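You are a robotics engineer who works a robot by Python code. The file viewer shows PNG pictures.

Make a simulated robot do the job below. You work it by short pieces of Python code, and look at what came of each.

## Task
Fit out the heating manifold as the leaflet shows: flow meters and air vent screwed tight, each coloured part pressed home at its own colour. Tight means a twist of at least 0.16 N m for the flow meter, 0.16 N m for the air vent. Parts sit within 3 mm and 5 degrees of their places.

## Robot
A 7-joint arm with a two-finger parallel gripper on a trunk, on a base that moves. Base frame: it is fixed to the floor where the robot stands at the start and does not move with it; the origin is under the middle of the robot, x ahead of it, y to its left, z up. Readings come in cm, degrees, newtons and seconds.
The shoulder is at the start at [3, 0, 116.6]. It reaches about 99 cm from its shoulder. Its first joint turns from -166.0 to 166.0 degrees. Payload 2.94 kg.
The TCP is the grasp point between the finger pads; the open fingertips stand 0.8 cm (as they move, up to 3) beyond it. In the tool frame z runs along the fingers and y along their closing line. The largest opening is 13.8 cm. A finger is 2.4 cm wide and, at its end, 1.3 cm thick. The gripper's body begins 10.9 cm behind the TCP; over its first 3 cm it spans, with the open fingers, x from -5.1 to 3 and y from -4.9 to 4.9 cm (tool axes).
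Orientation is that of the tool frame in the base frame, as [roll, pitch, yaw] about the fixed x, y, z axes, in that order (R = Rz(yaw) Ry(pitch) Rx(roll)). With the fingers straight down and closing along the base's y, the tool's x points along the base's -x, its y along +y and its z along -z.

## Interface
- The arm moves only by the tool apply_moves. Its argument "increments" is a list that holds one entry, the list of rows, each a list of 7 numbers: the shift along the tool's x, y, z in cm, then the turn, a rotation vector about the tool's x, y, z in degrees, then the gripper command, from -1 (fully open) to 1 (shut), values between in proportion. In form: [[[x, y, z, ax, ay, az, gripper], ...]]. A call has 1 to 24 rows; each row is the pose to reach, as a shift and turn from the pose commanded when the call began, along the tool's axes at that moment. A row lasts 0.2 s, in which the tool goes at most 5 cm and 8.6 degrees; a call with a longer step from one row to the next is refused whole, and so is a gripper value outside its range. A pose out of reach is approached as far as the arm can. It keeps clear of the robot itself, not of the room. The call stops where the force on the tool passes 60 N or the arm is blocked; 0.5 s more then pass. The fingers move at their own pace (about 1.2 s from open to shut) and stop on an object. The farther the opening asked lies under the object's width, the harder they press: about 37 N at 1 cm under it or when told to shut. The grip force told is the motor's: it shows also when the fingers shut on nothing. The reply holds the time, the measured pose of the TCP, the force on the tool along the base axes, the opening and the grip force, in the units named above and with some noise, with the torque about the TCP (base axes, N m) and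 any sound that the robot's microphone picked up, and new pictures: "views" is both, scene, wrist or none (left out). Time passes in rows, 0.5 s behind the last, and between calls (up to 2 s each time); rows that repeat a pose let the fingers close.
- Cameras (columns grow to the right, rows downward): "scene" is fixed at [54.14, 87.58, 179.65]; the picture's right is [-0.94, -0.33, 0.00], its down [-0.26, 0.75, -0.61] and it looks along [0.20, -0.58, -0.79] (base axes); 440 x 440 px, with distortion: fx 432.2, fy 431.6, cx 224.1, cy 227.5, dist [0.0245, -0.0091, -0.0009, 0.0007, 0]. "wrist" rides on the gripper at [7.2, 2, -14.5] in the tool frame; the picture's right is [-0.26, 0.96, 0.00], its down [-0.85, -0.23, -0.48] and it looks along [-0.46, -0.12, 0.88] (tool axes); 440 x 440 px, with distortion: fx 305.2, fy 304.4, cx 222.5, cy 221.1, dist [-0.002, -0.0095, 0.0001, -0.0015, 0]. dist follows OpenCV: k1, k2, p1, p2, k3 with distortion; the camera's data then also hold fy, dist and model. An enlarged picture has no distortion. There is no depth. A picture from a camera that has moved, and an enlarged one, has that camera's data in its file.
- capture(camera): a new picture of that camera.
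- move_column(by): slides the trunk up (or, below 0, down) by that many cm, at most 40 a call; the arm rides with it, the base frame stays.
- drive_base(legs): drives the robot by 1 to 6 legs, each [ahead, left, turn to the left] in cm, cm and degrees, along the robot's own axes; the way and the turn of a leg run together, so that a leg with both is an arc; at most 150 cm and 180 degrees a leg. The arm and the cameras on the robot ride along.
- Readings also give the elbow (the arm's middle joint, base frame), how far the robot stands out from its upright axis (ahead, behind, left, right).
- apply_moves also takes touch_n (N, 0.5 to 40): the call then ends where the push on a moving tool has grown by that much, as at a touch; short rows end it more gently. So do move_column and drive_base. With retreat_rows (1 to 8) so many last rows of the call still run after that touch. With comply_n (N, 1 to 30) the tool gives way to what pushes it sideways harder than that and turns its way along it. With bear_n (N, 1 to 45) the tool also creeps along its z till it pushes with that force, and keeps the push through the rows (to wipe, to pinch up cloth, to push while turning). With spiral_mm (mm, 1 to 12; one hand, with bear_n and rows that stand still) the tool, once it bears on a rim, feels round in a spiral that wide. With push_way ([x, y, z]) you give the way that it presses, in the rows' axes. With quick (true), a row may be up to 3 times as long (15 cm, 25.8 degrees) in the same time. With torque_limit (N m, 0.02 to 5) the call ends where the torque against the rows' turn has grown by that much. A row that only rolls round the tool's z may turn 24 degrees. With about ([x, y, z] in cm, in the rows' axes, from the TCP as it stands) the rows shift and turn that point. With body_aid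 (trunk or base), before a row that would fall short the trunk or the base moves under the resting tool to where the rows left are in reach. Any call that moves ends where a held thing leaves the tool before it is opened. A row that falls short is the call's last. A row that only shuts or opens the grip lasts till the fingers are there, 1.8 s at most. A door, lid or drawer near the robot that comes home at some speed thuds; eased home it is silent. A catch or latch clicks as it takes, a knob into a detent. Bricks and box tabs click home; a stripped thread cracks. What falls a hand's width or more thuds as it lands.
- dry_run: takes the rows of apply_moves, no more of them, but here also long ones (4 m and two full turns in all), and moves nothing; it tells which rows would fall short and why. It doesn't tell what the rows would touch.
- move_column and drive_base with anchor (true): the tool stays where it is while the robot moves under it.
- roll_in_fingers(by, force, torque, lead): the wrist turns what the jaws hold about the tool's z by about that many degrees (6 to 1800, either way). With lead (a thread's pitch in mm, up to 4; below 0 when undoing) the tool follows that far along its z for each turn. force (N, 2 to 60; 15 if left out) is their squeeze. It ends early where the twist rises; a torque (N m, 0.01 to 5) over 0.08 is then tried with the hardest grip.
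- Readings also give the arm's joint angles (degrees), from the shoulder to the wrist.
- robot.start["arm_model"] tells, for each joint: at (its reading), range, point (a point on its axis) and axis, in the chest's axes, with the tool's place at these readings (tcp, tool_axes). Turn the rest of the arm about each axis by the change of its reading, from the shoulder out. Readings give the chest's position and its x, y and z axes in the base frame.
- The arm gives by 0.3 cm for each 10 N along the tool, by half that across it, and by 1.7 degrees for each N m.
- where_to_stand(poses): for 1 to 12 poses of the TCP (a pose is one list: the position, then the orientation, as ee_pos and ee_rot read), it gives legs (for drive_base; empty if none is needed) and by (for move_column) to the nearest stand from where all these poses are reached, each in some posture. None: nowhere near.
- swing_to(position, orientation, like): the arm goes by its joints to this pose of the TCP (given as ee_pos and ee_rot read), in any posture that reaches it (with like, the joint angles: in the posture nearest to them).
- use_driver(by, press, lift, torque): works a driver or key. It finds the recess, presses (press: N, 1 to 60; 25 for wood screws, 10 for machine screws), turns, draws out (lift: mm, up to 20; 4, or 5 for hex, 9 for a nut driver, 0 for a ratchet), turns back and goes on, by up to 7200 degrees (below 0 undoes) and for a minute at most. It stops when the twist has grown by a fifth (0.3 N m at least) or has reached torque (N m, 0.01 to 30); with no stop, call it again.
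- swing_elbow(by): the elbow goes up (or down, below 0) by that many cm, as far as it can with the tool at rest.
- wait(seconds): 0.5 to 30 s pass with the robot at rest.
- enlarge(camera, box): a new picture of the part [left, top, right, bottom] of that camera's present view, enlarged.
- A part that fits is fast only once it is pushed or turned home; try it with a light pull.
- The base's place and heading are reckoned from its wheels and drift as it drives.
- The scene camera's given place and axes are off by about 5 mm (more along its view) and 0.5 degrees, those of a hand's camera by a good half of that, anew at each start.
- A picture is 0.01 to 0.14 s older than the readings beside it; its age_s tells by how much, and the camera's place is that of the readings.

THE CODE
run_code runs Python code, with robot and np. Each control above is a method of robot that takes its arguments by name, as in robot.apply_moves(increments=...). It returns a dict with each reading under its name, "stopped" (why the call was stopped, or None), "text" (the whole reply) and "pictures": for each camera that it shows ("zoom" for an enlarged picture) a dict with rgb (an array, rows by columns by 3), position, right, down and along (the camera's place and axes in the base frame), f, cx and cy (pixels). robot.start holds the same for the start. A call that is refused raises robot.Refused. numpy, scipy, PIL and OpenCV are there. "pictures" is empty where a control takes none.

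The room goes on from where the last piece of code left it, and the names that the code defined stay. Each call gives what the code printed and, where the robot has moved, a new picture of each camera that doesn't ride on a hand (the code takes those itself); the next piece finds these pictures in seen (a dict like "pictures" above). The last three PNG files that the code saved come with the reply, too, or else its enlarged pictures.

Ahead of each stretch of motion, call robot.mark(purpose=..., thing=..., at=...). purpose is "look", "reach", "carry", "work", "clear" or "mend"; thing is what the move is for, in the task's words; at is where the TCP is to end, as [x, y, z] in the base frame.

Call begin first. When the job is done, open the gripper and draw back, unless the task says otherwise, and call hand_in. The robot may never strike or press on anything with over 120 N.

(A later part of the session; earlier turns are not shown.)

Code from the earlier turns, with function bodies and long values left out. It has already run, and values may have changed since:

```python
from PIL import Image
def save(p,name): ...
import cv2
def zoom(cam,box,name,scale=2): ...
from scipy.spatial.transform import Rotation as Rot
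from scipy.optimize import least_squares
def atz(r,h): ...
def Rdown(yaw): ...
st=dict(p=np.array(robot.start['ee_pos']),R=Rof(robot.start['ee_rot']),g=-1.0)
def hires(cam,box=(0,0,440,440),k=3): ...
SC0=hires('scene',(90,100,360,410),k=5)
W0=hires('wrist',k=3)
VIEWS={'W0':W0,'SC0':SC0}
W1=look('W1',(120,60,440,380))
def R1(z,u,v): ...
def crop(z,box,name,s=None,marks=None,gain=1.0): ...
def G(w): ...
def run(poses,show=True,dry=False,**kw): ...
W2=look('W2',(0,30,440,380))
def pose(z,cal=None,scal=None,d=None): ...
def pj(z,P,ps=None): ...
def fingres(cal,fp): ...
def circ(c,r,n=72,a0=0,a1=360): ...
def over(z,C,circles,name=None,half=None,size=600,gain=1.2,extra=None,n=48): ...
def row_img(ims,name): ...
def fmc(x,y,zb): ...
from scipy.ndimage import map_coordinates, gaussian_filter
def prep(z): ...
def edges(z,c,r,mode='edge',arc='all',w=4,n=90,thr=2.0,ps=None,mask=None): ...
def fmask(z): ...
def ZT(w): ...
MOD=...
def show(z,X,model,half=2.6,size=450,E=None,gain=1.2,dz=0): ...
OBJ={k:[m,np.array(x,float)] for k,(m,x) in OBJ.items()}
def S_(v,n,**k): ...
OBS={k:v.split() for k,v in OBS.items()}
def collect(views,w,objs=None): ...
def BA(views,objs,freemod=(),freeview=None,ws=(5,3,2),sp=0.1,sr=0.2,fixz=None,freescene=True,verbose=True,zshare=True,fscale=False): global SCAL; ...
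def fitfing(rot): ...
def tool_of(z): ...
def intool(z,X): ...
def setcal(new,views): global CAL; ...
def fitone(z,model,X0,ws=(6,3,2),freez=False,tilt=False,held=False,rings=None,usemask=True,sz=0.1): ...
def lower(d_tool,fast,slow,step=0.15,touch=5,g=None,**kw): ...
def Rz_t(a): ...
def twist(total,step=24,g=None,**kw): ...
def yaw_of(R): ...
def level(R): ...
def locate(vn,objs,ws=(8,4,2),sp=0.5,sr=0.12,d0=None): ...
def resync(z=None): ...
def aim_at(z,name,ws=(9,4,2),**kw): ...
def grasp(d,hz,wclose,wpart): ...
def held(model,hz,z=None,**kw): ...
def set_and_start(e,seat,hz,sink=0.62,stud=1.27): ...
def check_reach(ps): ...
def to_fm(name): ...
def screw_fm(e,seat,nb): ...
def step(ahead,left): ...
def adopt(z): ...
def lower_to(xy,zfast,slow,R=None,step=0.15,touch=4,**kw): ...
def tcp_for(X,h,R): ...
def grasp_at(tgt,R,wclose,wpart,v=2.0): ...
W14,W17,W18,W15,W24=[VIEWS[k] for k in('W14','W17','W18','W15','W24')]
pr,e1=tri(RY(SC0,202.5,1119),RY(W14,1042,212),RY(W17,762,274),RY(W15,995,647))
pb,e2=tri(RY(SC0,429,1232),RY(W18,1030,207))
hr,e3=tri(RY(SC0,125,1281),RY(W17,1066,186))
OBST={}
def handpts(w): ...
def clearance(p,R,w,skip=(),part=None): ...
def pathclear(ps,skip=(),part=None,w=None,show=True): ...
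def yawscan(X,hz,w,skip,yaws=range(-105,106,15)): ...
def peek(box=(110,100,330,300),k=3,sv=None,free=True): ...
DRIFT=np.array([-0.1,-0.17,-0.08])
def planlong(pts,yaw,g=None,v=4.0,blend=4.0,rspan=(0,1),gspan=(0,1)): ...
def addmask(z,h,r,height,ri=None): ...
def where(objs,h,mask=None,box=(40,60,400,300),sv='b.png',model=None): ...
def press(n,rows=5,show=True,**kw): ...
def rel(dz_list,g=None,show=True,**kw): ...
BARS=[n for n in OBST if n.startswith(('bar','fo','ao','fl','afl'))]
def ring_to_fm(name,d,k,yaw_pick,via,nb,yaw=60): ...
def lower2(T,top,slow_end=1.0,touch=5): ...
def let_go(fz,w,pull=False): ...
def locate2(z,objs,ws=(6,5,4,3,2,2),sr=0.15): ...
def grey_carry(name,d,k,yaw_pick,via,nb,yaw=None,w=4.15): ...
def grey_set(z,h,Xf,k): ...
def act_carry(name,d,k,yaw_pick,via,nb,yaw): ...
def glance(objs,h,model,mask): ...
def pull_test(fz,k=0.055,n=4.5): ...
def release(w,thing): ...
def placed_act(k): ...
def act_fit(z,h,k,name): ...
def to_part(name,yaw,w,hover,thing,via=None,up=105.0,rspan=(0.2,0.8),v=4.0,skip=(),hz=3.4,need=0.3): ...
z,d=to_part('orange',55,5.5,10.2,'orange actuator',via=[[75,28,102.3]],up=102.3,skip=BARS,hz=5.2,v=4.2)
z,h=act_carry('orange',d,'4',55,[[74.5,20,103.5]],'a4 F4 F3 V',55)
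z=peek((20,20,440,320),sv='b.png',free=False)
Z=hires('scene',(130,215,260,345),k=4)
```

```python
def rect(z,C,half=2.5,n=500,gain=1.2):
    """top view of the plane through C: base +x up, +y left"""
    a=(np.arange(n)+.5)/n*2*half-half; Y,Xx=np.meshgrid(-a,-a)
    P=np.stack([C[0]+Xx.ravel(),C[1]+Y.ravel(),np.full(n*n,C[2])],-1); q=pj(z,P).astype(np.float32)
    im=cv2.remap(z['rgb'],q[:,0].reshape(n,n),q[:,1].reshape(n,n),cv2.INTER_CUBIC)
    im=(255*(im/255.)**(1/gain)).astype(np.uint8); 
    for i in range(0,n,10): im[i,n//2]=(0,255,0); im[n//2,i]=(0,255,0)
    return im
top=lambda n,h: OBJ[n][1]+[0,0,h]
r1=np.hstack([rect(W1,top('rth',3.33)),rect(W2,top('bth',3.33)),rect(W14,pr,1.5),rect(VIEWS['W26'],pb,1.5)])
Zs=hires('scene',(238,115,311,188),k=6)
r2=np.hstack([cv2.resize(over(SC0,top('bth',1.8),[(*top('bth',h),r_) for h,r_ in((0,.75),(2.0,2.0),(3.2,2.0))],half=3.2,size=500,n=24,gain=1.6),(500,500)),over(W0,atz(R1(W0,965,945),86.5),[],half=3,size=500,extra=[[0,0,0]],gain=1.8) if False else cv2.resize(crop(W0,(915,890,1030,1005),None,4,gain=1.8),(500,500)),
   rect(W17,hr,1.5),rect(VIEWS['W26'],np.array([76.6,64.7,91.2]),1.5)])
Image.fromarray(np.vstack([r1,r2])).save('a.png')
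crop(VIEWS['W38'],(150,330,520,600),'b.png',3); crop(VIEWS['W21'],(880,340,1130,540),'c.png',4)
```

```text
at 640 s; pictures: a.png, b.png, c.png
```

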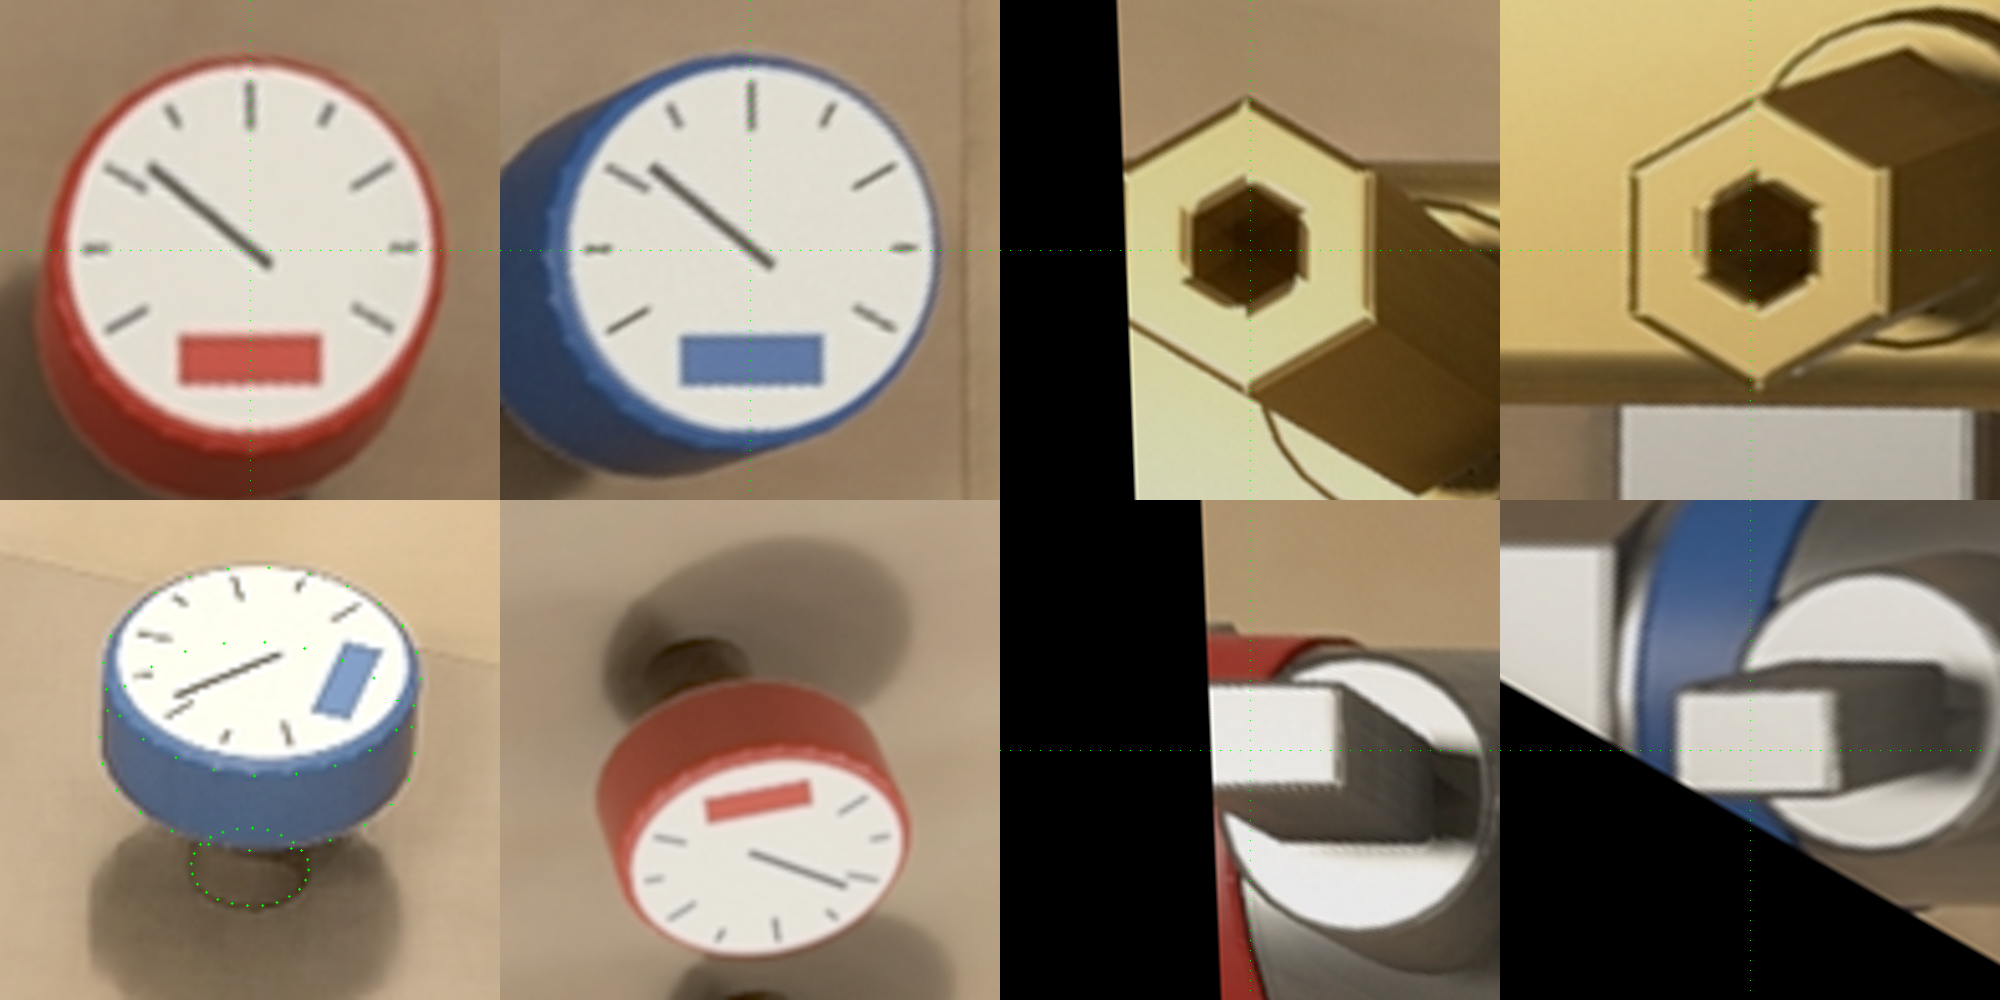

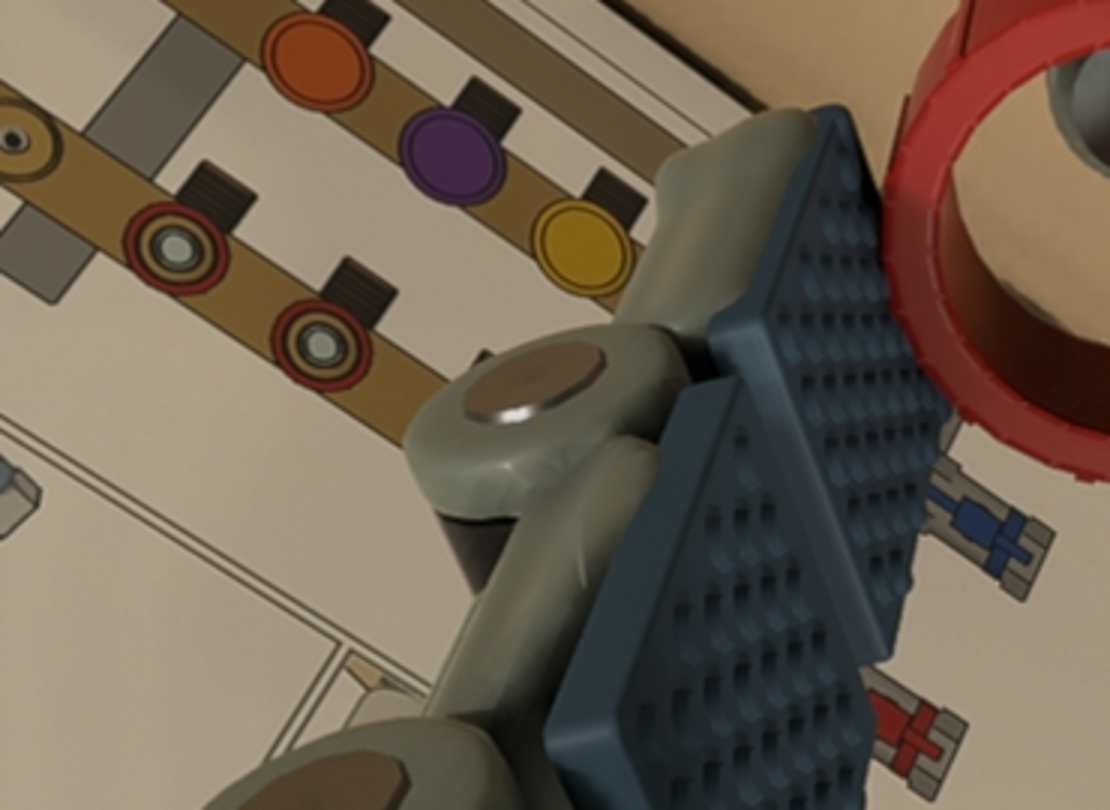

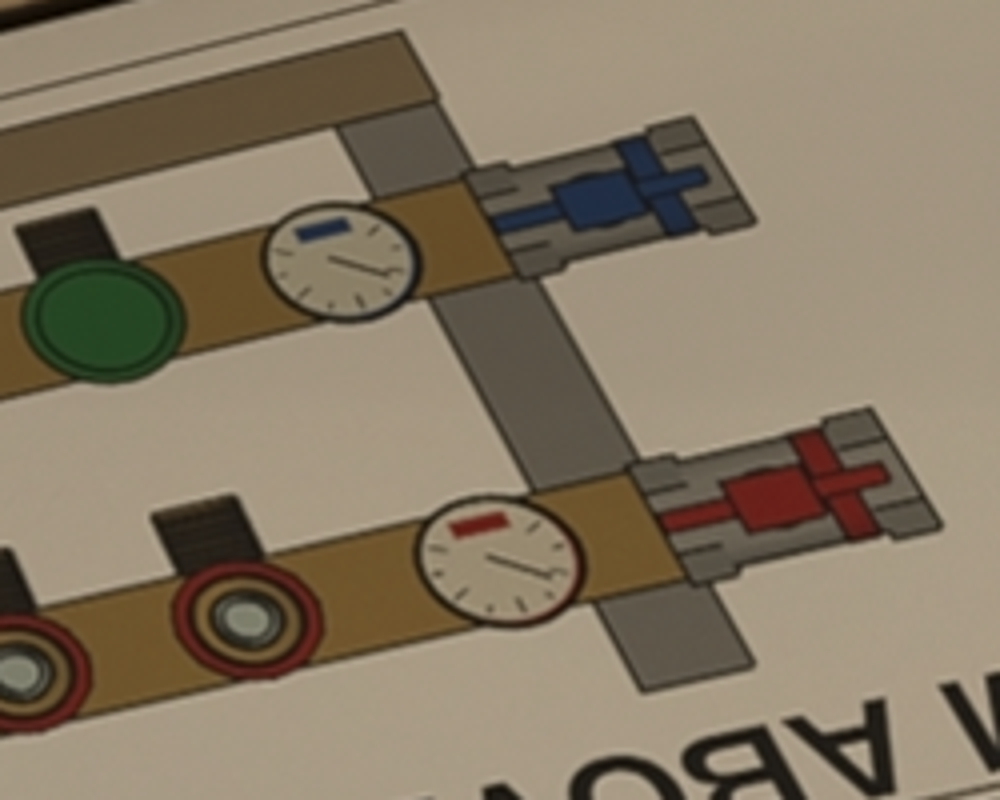

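```python
MOD['th']=dict(face=[3.33,1.82,'in','all'],o=[3.2,1.96,'edge',(110,180)],bot=[2.05,1.96,'edge',(0,70)])
BA(['SC0','W1','W2'],[],freemod=['th'],freeview=[],ws=(3,2))
print(yawscan(OBJ['rth'][1],4.6,5.2,['rth'],range(30,91,10)),'|',yawscan(OBJ['bth'][1],4.6,5.2,['bth','rth'],range(30,91,10)))
print(yawscan([pr[0],pr[1],pr[2]-2.05],4.6,5.2,['pr'],range(30,91,10)),'|',yawscan([pb[0],pb[1],pb[2]-2.05],4.6,5.2,['pb'],range(30,91,10)))
z,d=to_part('rth',55,5.2,8.5,'red thermometer',via=[[76,22,102.3]],up=102.3,skip=BARS,hz=4.6,v=4.2)
```

```text
SC0  med 0.25
W1  med 0.25
W2  med 0.25
th {'face': [3.33, 1.82], 'o': [3.33, 1.82], 'bot': [1.98, 1.96]}
30:3.3 40:2.6 50:1.9 60:1.4 70:1.1 80:1.1 90:1.2 | 30:5.8 40:5.7 50:5.8 60:6.1 70:6.5 80:7.1 90:7.7
30:1.0 40:1.4 50:2.1 60:2.1 70:2.1 80:2.2 90:2.3 | 30:-0.0 40:0.8 50:1.6 60:2.2 70:2.2 80:2.3 90:2.4
rows 19 least clearance 0.59 to A4 at row 2
t 643.8 pos [76.27, -17.82, 93.62] rot [-179.9, 0.1, -124.4] F [-0.4, 0.0, 0.4] T [0.0, 0.02, -0.02] w 5.32 gf 0.0 | stop: None {"joints allow a turn about the tool's z of": [290.0, -100.0]}
   cam-based pose [ 76.26 -17.95  93.55] tilt/yaw [ 0.01 -0.15 55.49] ('meas-cmd', array([ 0.28,  0.11, -0.04]), array([ 0.13, -0.08,  0.49]))
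W63 (599, 658, 3) cam in tool [  7.32   1.88 -14.43] rot [-28.4    0.12 105.36] spread [0. 0. 0.]
rth seen at [ 75.93 -18.05  85.04] map [ 75.98 -18.05  85.09] {'n': 157, 'med': 0.25, 'tilt': array([-0.,  0.])} from tool [-0.05  0.   -8.53]
at 644 s; pictures: scene, b.png, a.png
```

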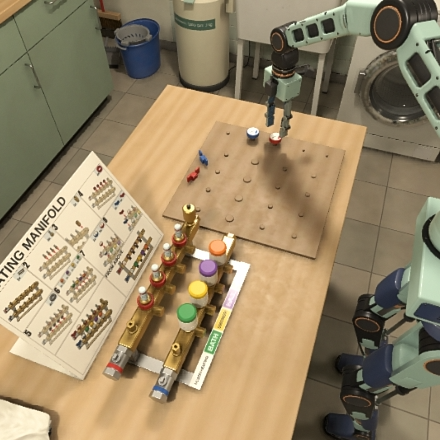

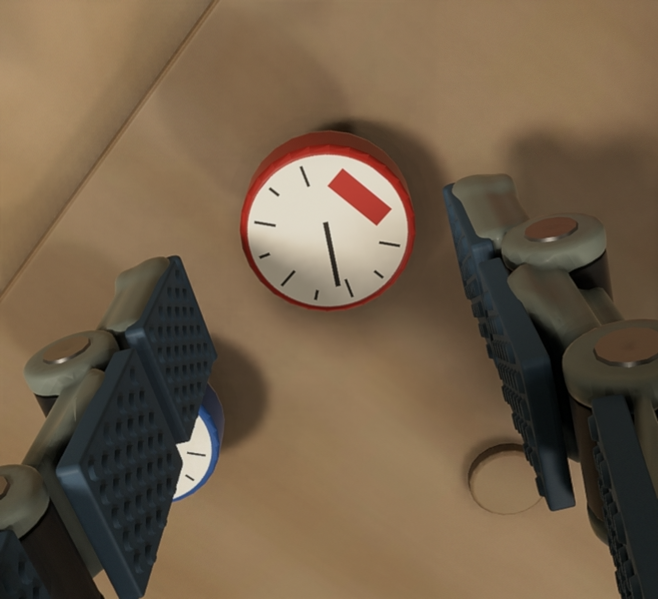

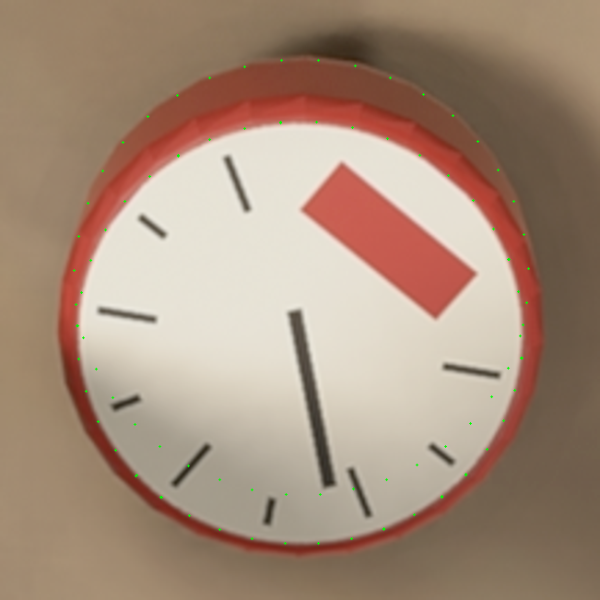

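```python
def seg_edges(z,A,B,mode='edge',w=3,n=10,thr=2.0,mask=None,ps=None):
    im=prep(z); t_=np.linspace(0.15,0.85,n); X=A+(B-A)*t_[:,None]; p=pj(z,X,ps); t=pj(z,B,ps)[0]-pj(z,A,ps)[0]; t/=np.linalg.norm(t); nn=np.array([t[1],-t[0]])
    s=np.arange(-w-1,w+1.01,0.25); prof=0
    for o in(-1,0,1):
        q=p[:,None]+s[None,:,None]*nn+o*t
        prof=prof+np.stack([map_coordinates(im[...,k],[q[...,1],q[...,0]],order=1,mode='nearest') for k in range(3)],-1)/3
    d=(prof[:,8:]-prof[:,:-8])/2; s2=s[4:-4]
    if mode=='edge': sc=np.linalg.norm(d,axis=2)/1.7
    else: L=prof.mean(2); sc=(L[:,8:]+L[:,:-8]-2*L[:,4:-4])*2
    i=sc.argmax(1); ok=(sc.max(1)>thr)&(i>0)&(i<len(s2)-1)&(p[:,0]>8)&(p[:,1]>8)&(p[:,0]<im.shape[1]-8)&(p[:,1]<im.shape[0]-8)
    if mask is not None: ok&=~mask[np.clip(p[:,1].astype(int),0,im.shape[0]-1),np.clip(p[:,0].astype(int),0,im.shape[1]-1)]
    return t_[ok],nn,(p+s2[i][:,None]*nn)[ok]
def xf(x,P): return np.array(P)@Rot.from_euler('z',x[3],degrees=True).as_matrix().T+x[:3]
def polyfit(views,segfun,x0,sig,ws=(4,3,2),poses=None,verbose=True):
    """x = x,y,z,yaw, shape...; segfun(shape) gives (A,B,mode) in the thing's axes"""
    x=np.array(x0,float); x0=x.copy(); poses=poses or [pose(z) for z in views]
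    for w in ws:
        E=[]
        for z,ps in zip(views,poses):
            for j,(A,B,mode) in enumerate(segfun(x[4:])):
                t,nn,e=seg_edges(z,xf(x,A),xf(x,B),mode,w,mask=fmask(z),ps=ps)
                if len(t): E.append((z,ps,j,t,nn,e))
        def f(x,raw=False):
            sg=segfun(x[4:]); out=[]
            for z,ps,j,t,nn,e in E:
                A,B=xf(x,sg[j][0]),xf(x,sg[j][1]); out.append((pj(z,A+(B-A)*t[:,None],ps)-e)@nn)
            rr=np.concatenate(out)
            return rr if raw else np.r_[np.sign(rr)*np.sqrt(np.log1p((rr/0.7)**2))*0.5,(x-x0)/np.array(sig)]
        x=least_squares(f,x).x
    rr=f(x,True)
    if verbose: print('polyfit',x,len(rr),'med %.2f'%np.median(np.abs(rr)))
    return x
def polyshow(z,x,segfun,half=1.6,size=450,ps=None,gain=1.3):
    P=np.vstack([xf(x,np.linspace(A,B,7)) for A,B,_ in segfun(x[4:])]); q=pj(z,P,ps); c=(q.min(0)+q.max(0))/2; h=max(q.max(0)-q.min(0))*0.85
    return cv2.resize(crop(z,(c[0]-h,c[1]-h,c[0]+h,c[1]+h),None,max(1,int(round(size/2/h))),q,gain),(size,size),interpolation=cv2.INTER_AREA)
def hexsegs(s):
    out=[]
    for r_,mode in((s[0],'edge'),(s[1],'edge')):
        V=[np.array([r_*np.cos(a),r_*np.sin(a),0]) for a in np.radians(np.arange(0,361,60))]; out+=[(V[i],V[i+1],mode) for i in range(6)]
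    return out
V_=lambda s:[VIEWS[k] for k in s.split()]
vr=V_('SC0 W14 W15 W17 W38 W53'); vb=V_('SC0 W18 W26 W36 W44')
xr=polyfit(vr,hexsegs,[*pr,-0.7,0.87,0.41],[1,1,1,1,.1,.1]); xb=polyfit(vb,hexsegs,[*pb,-0.7,0.87,0.41],[1,1,1,1,.1,.1])
def rectsegs(s):
    a,b=s[0]/2,s[1]/2; V=[np.array(v,float) for v in([a,b,0],[-a,b,0],[-a,-b,0],[a,-b,0],[a,b,0])]; return [(V[i],V[i+1],'edge') for i in range(4)]
vs=V_('SC0 W17 W53'); vt=V_('SC0 W26 W53 W54 W57')
xsr=polyfit(vs,rectsegs,[86.68,64.6,94.75,-0.7,0.6,0.92],[1,1,1,1,.1,.1],ws=(5,3,2)); xsb=polyfit(vt,rectsegs,[76.66,64.7,91.2,-0.7,0.6,0.92],[1,1,1,1,.1,.1],ws=(5,3,2))
Image.fromarray(np.vstack([np.hstack([polyshow(v,xr,hexsegs) for v in vr[:2]]+[polyshow(v,xb,hexsegs) for v in vb[1:3]]),np.hstack([polyshow(v,xsr,rectsegs) for v in vs[:2]]+[polyshow(v,xsb,rectsegs) for v in vt[1:3]])])).save('a.png')
```

```text
polyfit [86.59 57.61 95.7  -0.61  0.87  0.38] 444 med 0.54
polyfit [76.59 57.74 92.18 -0.37  0.84  0.4 ] 369 med 0.37
polyfit [86.66 64.54 94.82 -0.69  0.65  0.95] 54 med 0.27
polyfit [76.66 64.64 91.23 -0.32  0.58  0.95] 64 med 0.19
at 644 s; pictures: a.png
```

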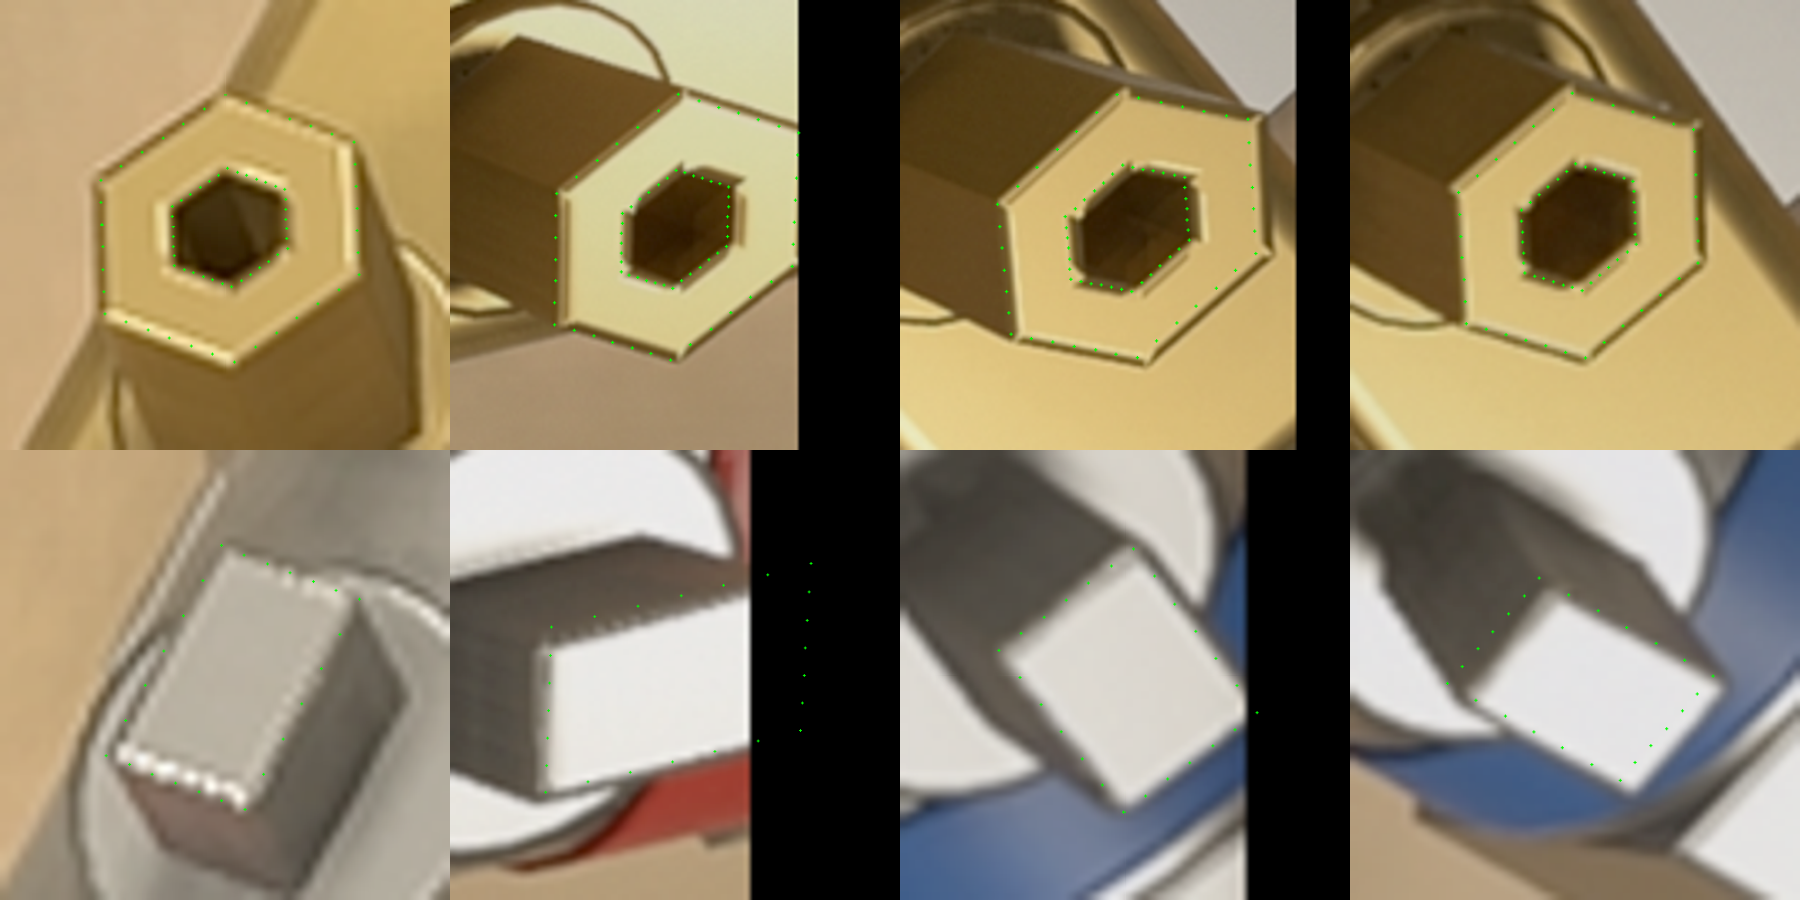

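```python
PK=dict(red=np.array([86.59,57.61,95.70]),blue=np.array([76.59,57.73,92.18]))
def th_carry(name,col,d,yaw,via,nb,zc):
    tgt=st['pc']+d+[0,0,4.6]
    r=grasp_at(tgt,Rdown(yaw),2.8,3.95); assert 3.7<r['width']<4.2
    OBST.pop(name,None); X=PK[col]; p=st['pc']
    ps=planlong([[p[0],p[1],100]]+via+[[X[0],X[1],zc],[X[0],X[1],X[2]+7.4]],yaw-0.7,blend=[4]+[5]*len(via)+[1.3],rspan=(0.3,0.8),v=4.4)
    assert pathclear(ps,part=(2.0,2.6,1.3),w=3.95)>0.3 and pathclear(ps[:],part=(0.4,4.7,2.6),w=3.95)>0.3 and check_reach(ps)
    robot.mark(purpose='carry',thing=col+' thermometer',at=[X[0],X[1],X[2]+2.6]); run(ps)
    z=peek((20,20,440,320),sv='b.png'); h,a=held('th',4.65,z,freez=True,sz=0.1); addmask(z,h-[0,0,1.95],2.0,1.4)
    locate2(z,nb); row_img([a,polyshow(z,np.r_[X,-0.7,.86,.39],hexsegs,size=600)],'a.png')
    return z,h
z,h=th_carry('rth','red',d,55,[[81,20,105.3]],'F1 F2 A1',105.3)
Z=hires('scene',(100,275,173,348),k=6); crop(Z,(0,0,440,440),'c.png',2)
```

```text
t 645.6 pos [76.07, -17.9, 89.66] rot [-179.9, 0.1, -124.5] F [-0.1, 0.3, 0.1] T [-0.02, 0.02, -0.02] w 3.92 gf 35.3 | stop: None {'mean force': [0.03, 0.13, 0.07], "joints allow a turn about the tool's z of": [290.0, -100.0]}
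   cam-based pose [ 76.17 -17.92  89.6 ] tilt/yaw [ 0.08 -0.07 55.54] ('meas-cmd', array([ 0.25,  0.13, -0.04]), array([0.1 , 0.02, 0.54]))
rows 24 least clearance 2.05 to bth at row 0
rows 24 least clearance 1.07 to Ft1 at row 19
t 650.8 pos [86.37, 57.78, 102.85] rot [-179.7, 0.3, -125.2] F [-0.5, 0.3, -0.4] T [-0.01, -0.02, 0.02] w 3.92 gf 34.6 | stop: None {"joints allow a turn about the tool's z of": [200.0, -160.0]}
   cam-based pose [ 86.37  57.69 103.04] tilt/yaw [-0.12 -0.33 54.98] ('meas-cmd', array([-0.22,  0.08, -0.06]), array([ 0.19, -0.29,  0.68]))
W64 (902, 1259, 3) cam in tool [  7.28   1.84 -14.69] rot [-28.36   0.18 105.07] spread [0. 0. 0.]
held [-0.02 -0.01  4.63] {'n': 133, 'med': 0.24, 'tilt': array([0., 0.])}
  located 284 of 373 d [-0.2  -0.07 -0.   -0.19 -0.05  0.8 ] tool [ 86.17  57.62 103.03] vs cmd [-0.42  0.01 -0.07] yaw 55.79
at 651 s; pictures: scene, b.png, a.png, c.png
```

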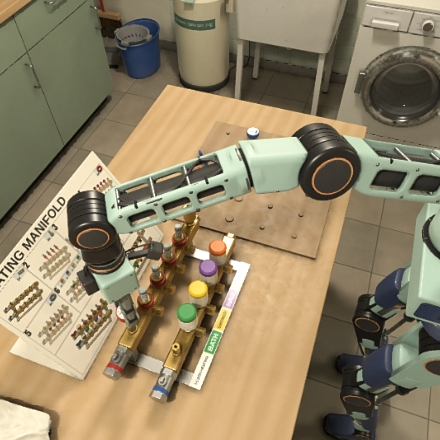

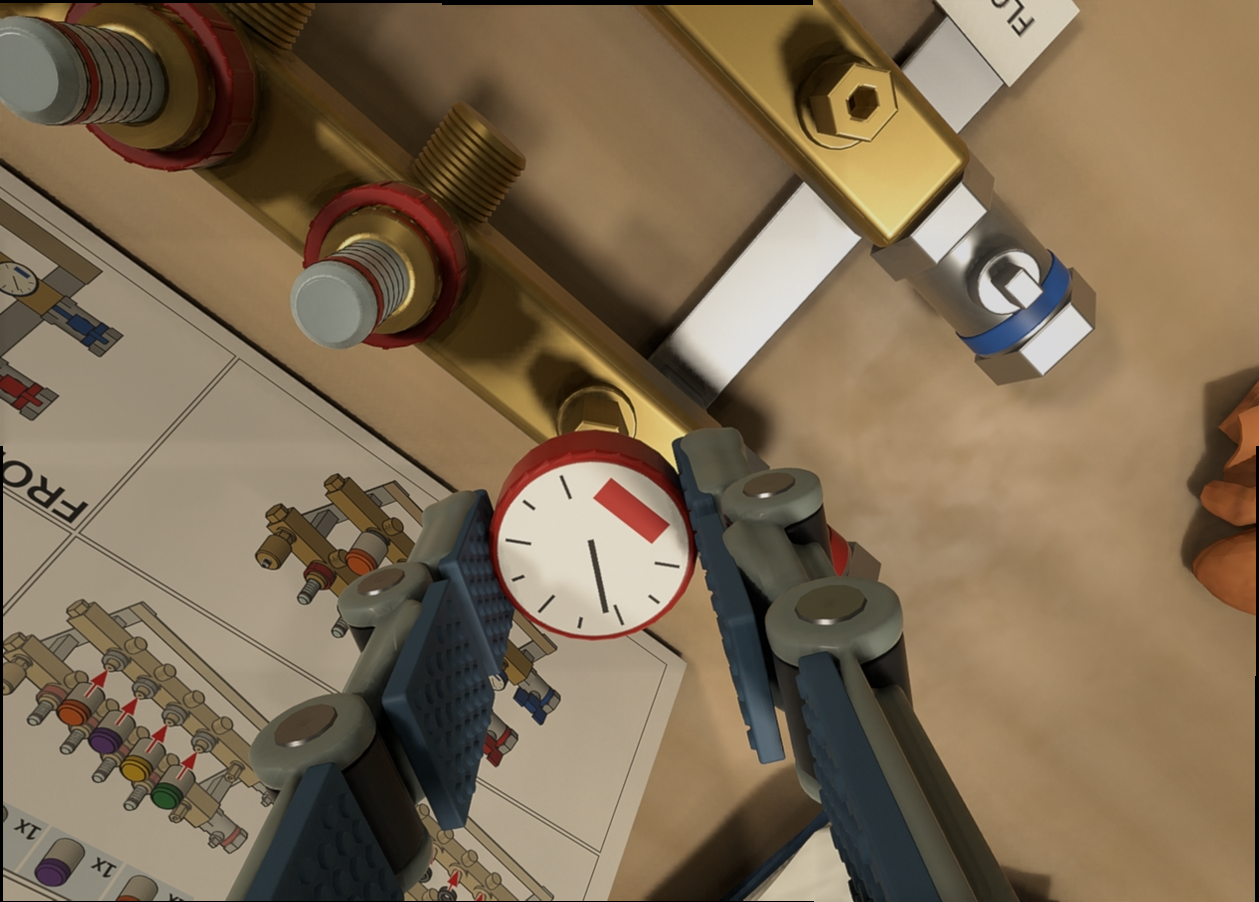

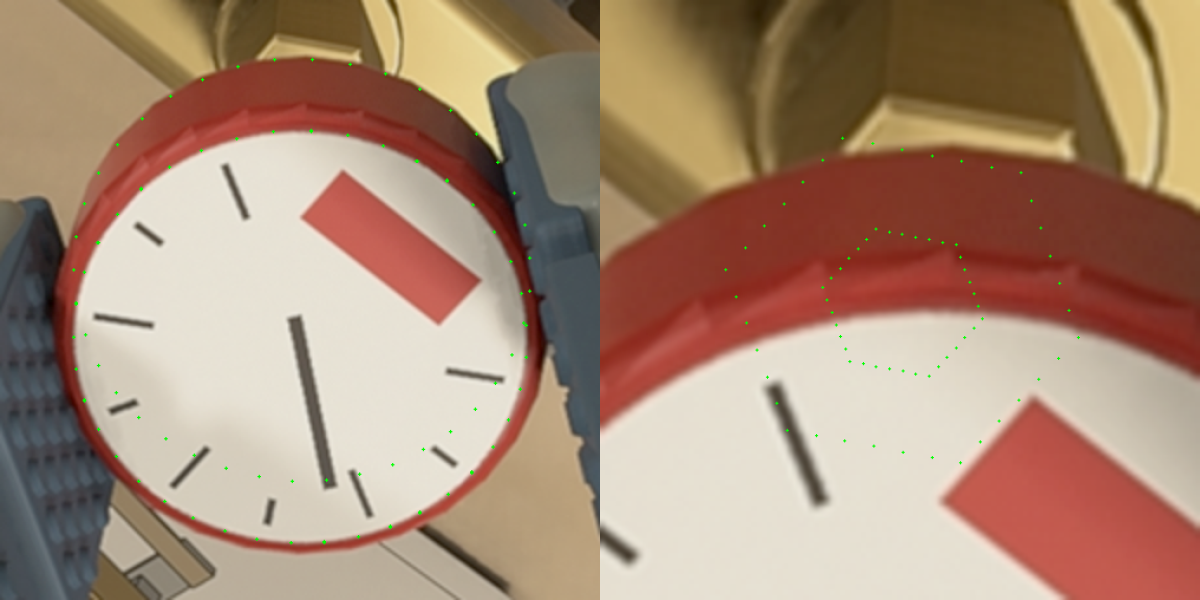

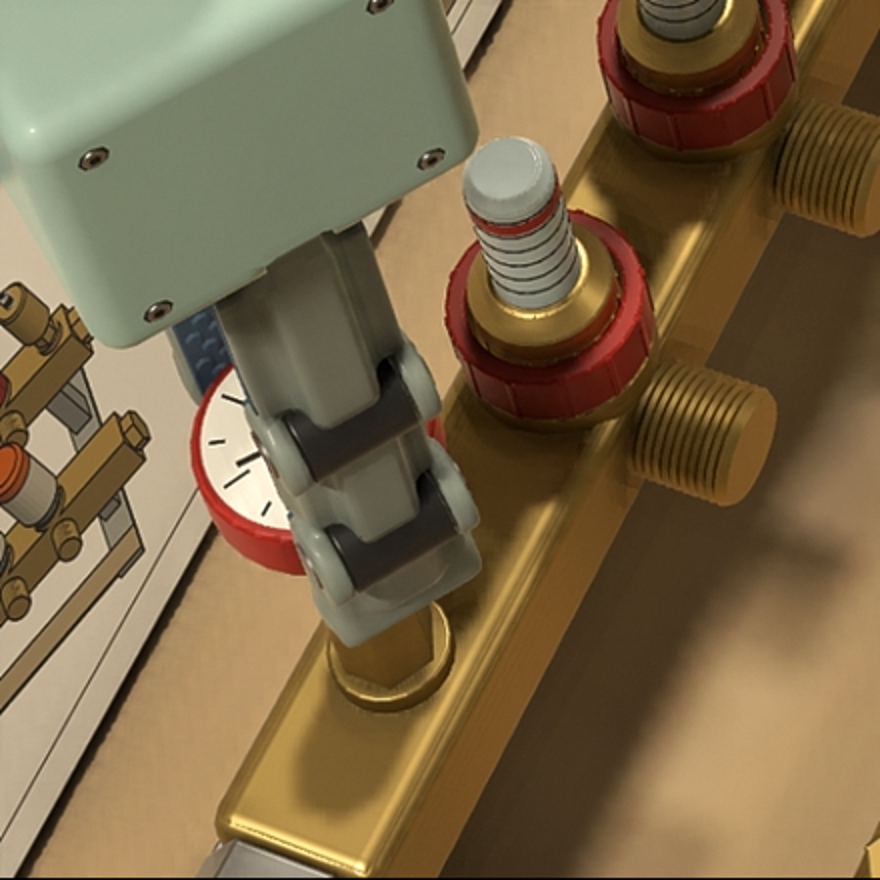

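```python
MOD['fm2']={k:list(v) for k,v in MOD['fm'].items() if k in('cap','s0','s1','s2','s3')}
for k in '1234': OBJ['T'+k]=['fm2',OBJ['F'+k][1]]
POLY=dict(pr=(np.r_[PK['red'],-0.7,.855,.39],hexsegs),pb=(np.r_[PK['blue'],-0.7,.855,.39],hexsegs),
  sr=(np.array([86.67,64.6,94.75,-0.7,0.6,0.93]),rectsegs),sb=(np.array([76.67,64.72,91.23,-0.7,0.6,0.93]),rectsegs))
def pnp(z,pairs,sp=0.3,sr=0.15):
    def f(d): return np.r_[np.concatenate([(pj(z,X,pose(z,d=d))[0]-uv)/1.2 for X,uv in pairs]),(d[:3]-DRIFT)/sp,d[3:]/sr]
    s=least_squares(f,np.r_[DRIFT,0,0,0]); z['d']=s.x; print('pnp',s.x,f(s.x)[:-6]*1.2)
def locate3(z,objs,polys,ws=(3,2,2),sp=0.3,sr=0.15):
    OBS[z['name']]=objs.split(); m=fmask(z)
    for w in ws:
        ps=pose(z); Xs=[];Ns=[];Es=[];tags=[]
        for v,n,rn,u,nn,e in collect([z['name']],w):
            hh,r_=MOD[OBJ[n][0]][rn][:2]; Xs.append(OBJ[n][1]+[0,0,hh]+r_*u); Ns.append(nn); Es.append(e); tags+=[n]*len(u)
        for n in polys.split():
            x,sf=POLY[n]
            for A,B,mode in sf(x[4:]):
                A,B=xf(x,A),xf(x,B); t,nn,e=seg_edges(z,A,B,mode,w,mask=m,ps=ps)
                if len(t): Xs.append(A+(B-A)*t[:,None]); Ns.append(np.tile(nn,(len(t),1))); Es.append(e); tags+=[n]*len(t)
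        Xs,Ns,Es=np.vstack(Xs),np.vstack(Ns),np.vstack(Es); tags=np.array(tags)
        raw=lambda d:((pj(z,Xs,pose(z,d=d))-Es)*Ns).sum(1)
        def f(d): rr=raw(d); return np.r_[np.sign(rr)*np.sqrt(np.log1p((rr/0.7)**2))*0.5,(d[:3]-DRIFT)/sp,d[3:]/sr]
        z['d']=least_squares(f,z['d']).x
    rr=raw(z['d']); p,R=tool_of(z)
    print('  located d',z['d'],'tool',p,'vs cmd',p-st['pc'],'yaw %.2f'%yaw_of(R),{n:(int((tags==n).sum()),round(float(np.median(np.abs(rr[tags==n]))),2)) for n in dict.fromkeys(tags)}); return p,R
pnp(z,[(PK['blue'],(861,102)),(POLY['sb'][0][:3],(1023,289)),(OBJ['F1'][1]+[0,0,6],(329,308)),(OBJ['F2'][1]+[0,0,6],(17,72))])
locate3(z,'T1 T2','pb sb pr')
row_img([polyshow(z,*POLY['pr']),polyshow(z,*POLY['pb']),polyshow(z,*POLY['sb']),S_(z['name'],'T1',half=2)],'a.png')
```

```text
pnp [ 0.08 -0.14 -0.16  0.21 -0.02 -0.33] [-0.68 -0.21  0.84  1.14 -2.11  1.3   1.81 -1.68]
  located d [ 0.07 -0.14 -0.11  0.   -0.22 -0.29] tool [ 86.44  57.55 102.93] vs cmd [-0.15 -0.06 -0.17] yaw 54.70 {np.str_('T1'): (191, 0.24), np.str_('T2'): (159, 0.02), np.str_('pb'): (108, 0.37), np.str_('sb'): (20, 0.38), np.str_('pr'): (4, 0.5)}
at 651 s; pictures: a.png
```

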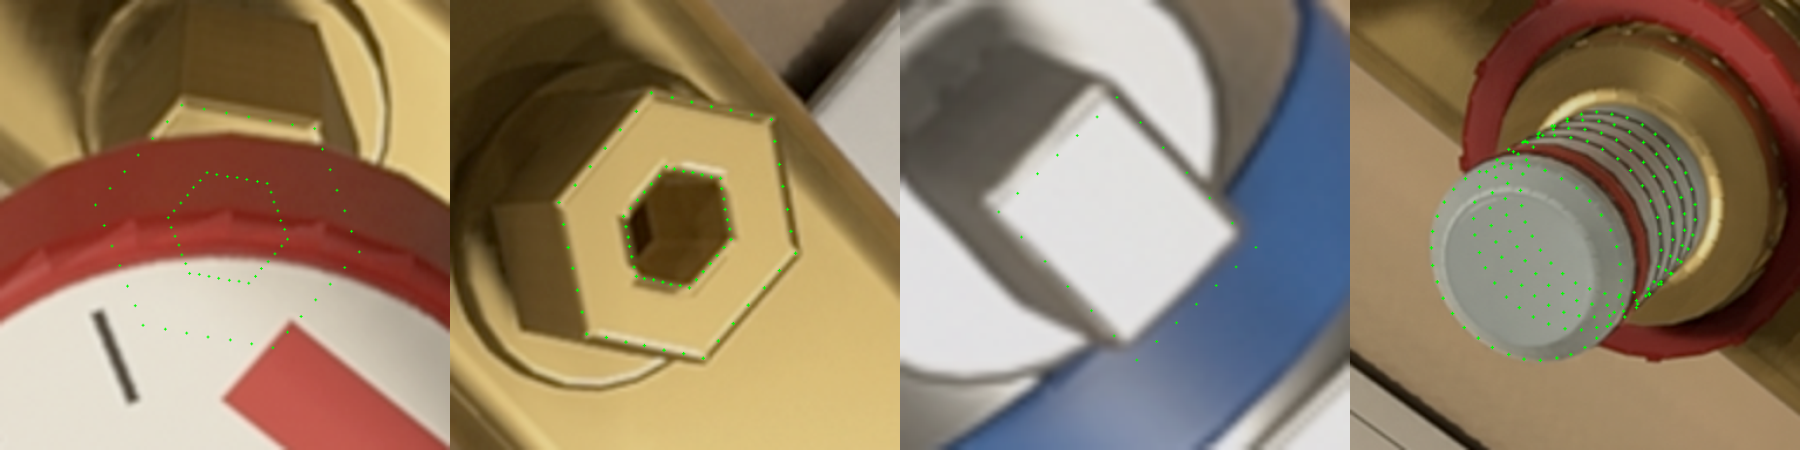

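```python
POLY['sb'][0][:3]=[76.66,64.64,91.23]; POLY['sr'][0][:3]=[86.66,64.53,94.77]
def dial_yaw(z,C,col):
    im=rect(z,C,2.0,500,gain=1).astype(float); yy,xx=np.mgrid[:500,:500]; rr=np.hypot(yy-249.5,xx-249.5)
    m=((im[...,0]-im[...,1]>50) if col=='red' else (im[...,2]-im[...,0]>25))&(rr<205)&(np.abs(xx-250)>1)&(np.abs(yy-250)>1)
    x_=-(yy[m].mean()-249.5); y_=-(xx[m].mean()-249.5); cov=np.cov(np.stack([-(yy[m]),-(xx[m])])); w_,v_=np.linalg.eigh(cov); n_=v_[:,0]*np.sign(v_[0,0])
    return np.degrees(np.arctan2(-y_,-x_)),np.degrees(np.arctan2(n_[1],n_[0]))
p,R=tool_of(z); dy=dial_yaw(z,p+R@(h-[0,0,3.33]),'red'); print('dial yaw',dy)
adopt(z); Rt=Rdown(yaw_of(R)-0.7-np.mean(dy)); h[1]=0
T=tcp_for(PK['red'],h-[0,0,1.98],Rt); print(T)   # rim of the dial on the pocket
r=lower_to(T,T[2]+2.4,2.6,R=Rt,step=0.15,touch=3); st['pc'][2]+=DRIFT[2]; print('gap',st['pc'][2]-T[2])
Z=hires('scene',(100,275,173,348),k=6); crop(Z,(0,0,440,440),'c.png',2)
```

```text
dial yaw (np.float64(-0.6004273664825923), np.float64(-0.5295009226566657))
[86.58 57.59 98.35]
t 654.7 pos [86.5, 57.77, 99.28] rot [179.9, -0.2, -125.7] F [0.9, -0.3, -2.0] T [-0.02, -0.01, 0.01] w 3.92 gf 34.6 | stop: stopped in row 17: the force on the tool changed by as much as was asked; the commanded pose now lies on the row's line, as far along as the tool got {"joints allow a turn about the tool's z of": [200.0, -160.0], 'stopped in row 17': "the force on the tool changed by as much as was asked; the commanded pose now lies on the row's line, as far along as the tool got"}
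   cam-based pose [86.59 57.7  99.38] tilt/yaw [ 0.01 -0.01 54.48] ('meas-cmd', array([0.01, 0.1 , 1.23]), array([ 0.02,  0.  , -0.08]))
gap 0.9044850221262521
at 655 s; pictures: scene, c.png
```

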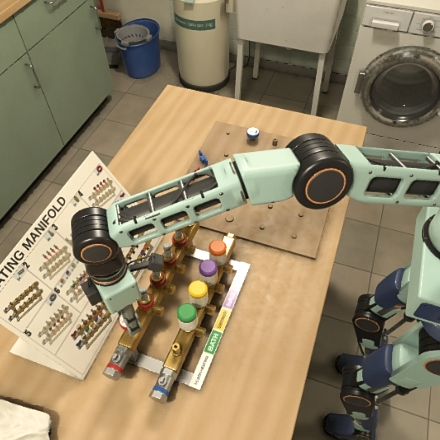

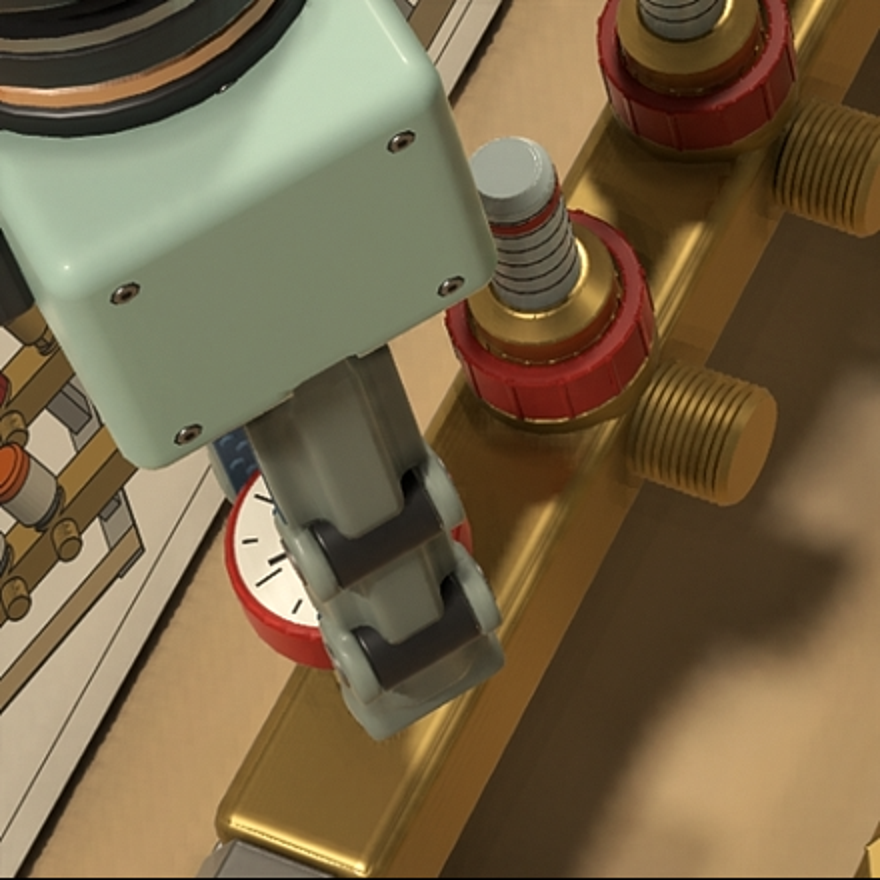

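```python
zh=zoom('scene',[238,105,311,178],'a.png')
robot.mark(purpose='work',thing='red thermometer',at=list(T))
r=press(20,rows=9); print('gap',st['pc'][2]-T[2], r.get('heard'))
z=peek((20,20,440,320),sv='b.png',free=False); h2,a=held('th',h[2],z,freez=True,sz=0.2)
```

```text
t 656.7 pos [86.46, 57.77, 98.42] rot [-179.9, 0.3, -125.6] F [-2.0, -3.7, 20.7] T [-0.11, 0.11, 0.01] w 3.92 gf 35.3 | stop: None {'mean force': [-0.5, -2.46, 11.02], "joints allow a turn about the tool's z of": [200.0, -160.0], 'heard': 'snap'}
   cam-based pose [86.54 57.81 98.24] tilt/yaw [-0.1  -0.26 54.45] ('meas-cmd', array([-0.04,  0.21, -1.01]), array([ 0.15, -0.23, -0.11]))
gap -0.09777256444006355 snap
W65 (902, 1259, 3) cam in tool [  7.12   1.91 -14.32] rot [-28.34  -0.01 105.2 ] spread [0. 0. 0.]
held [-0.03 -0.01  4.65] {'n': 121, 'med': 0.15, 'tilt': array([0., 0.])}
at 657 s; pictures: scene, a.png, b.png
```

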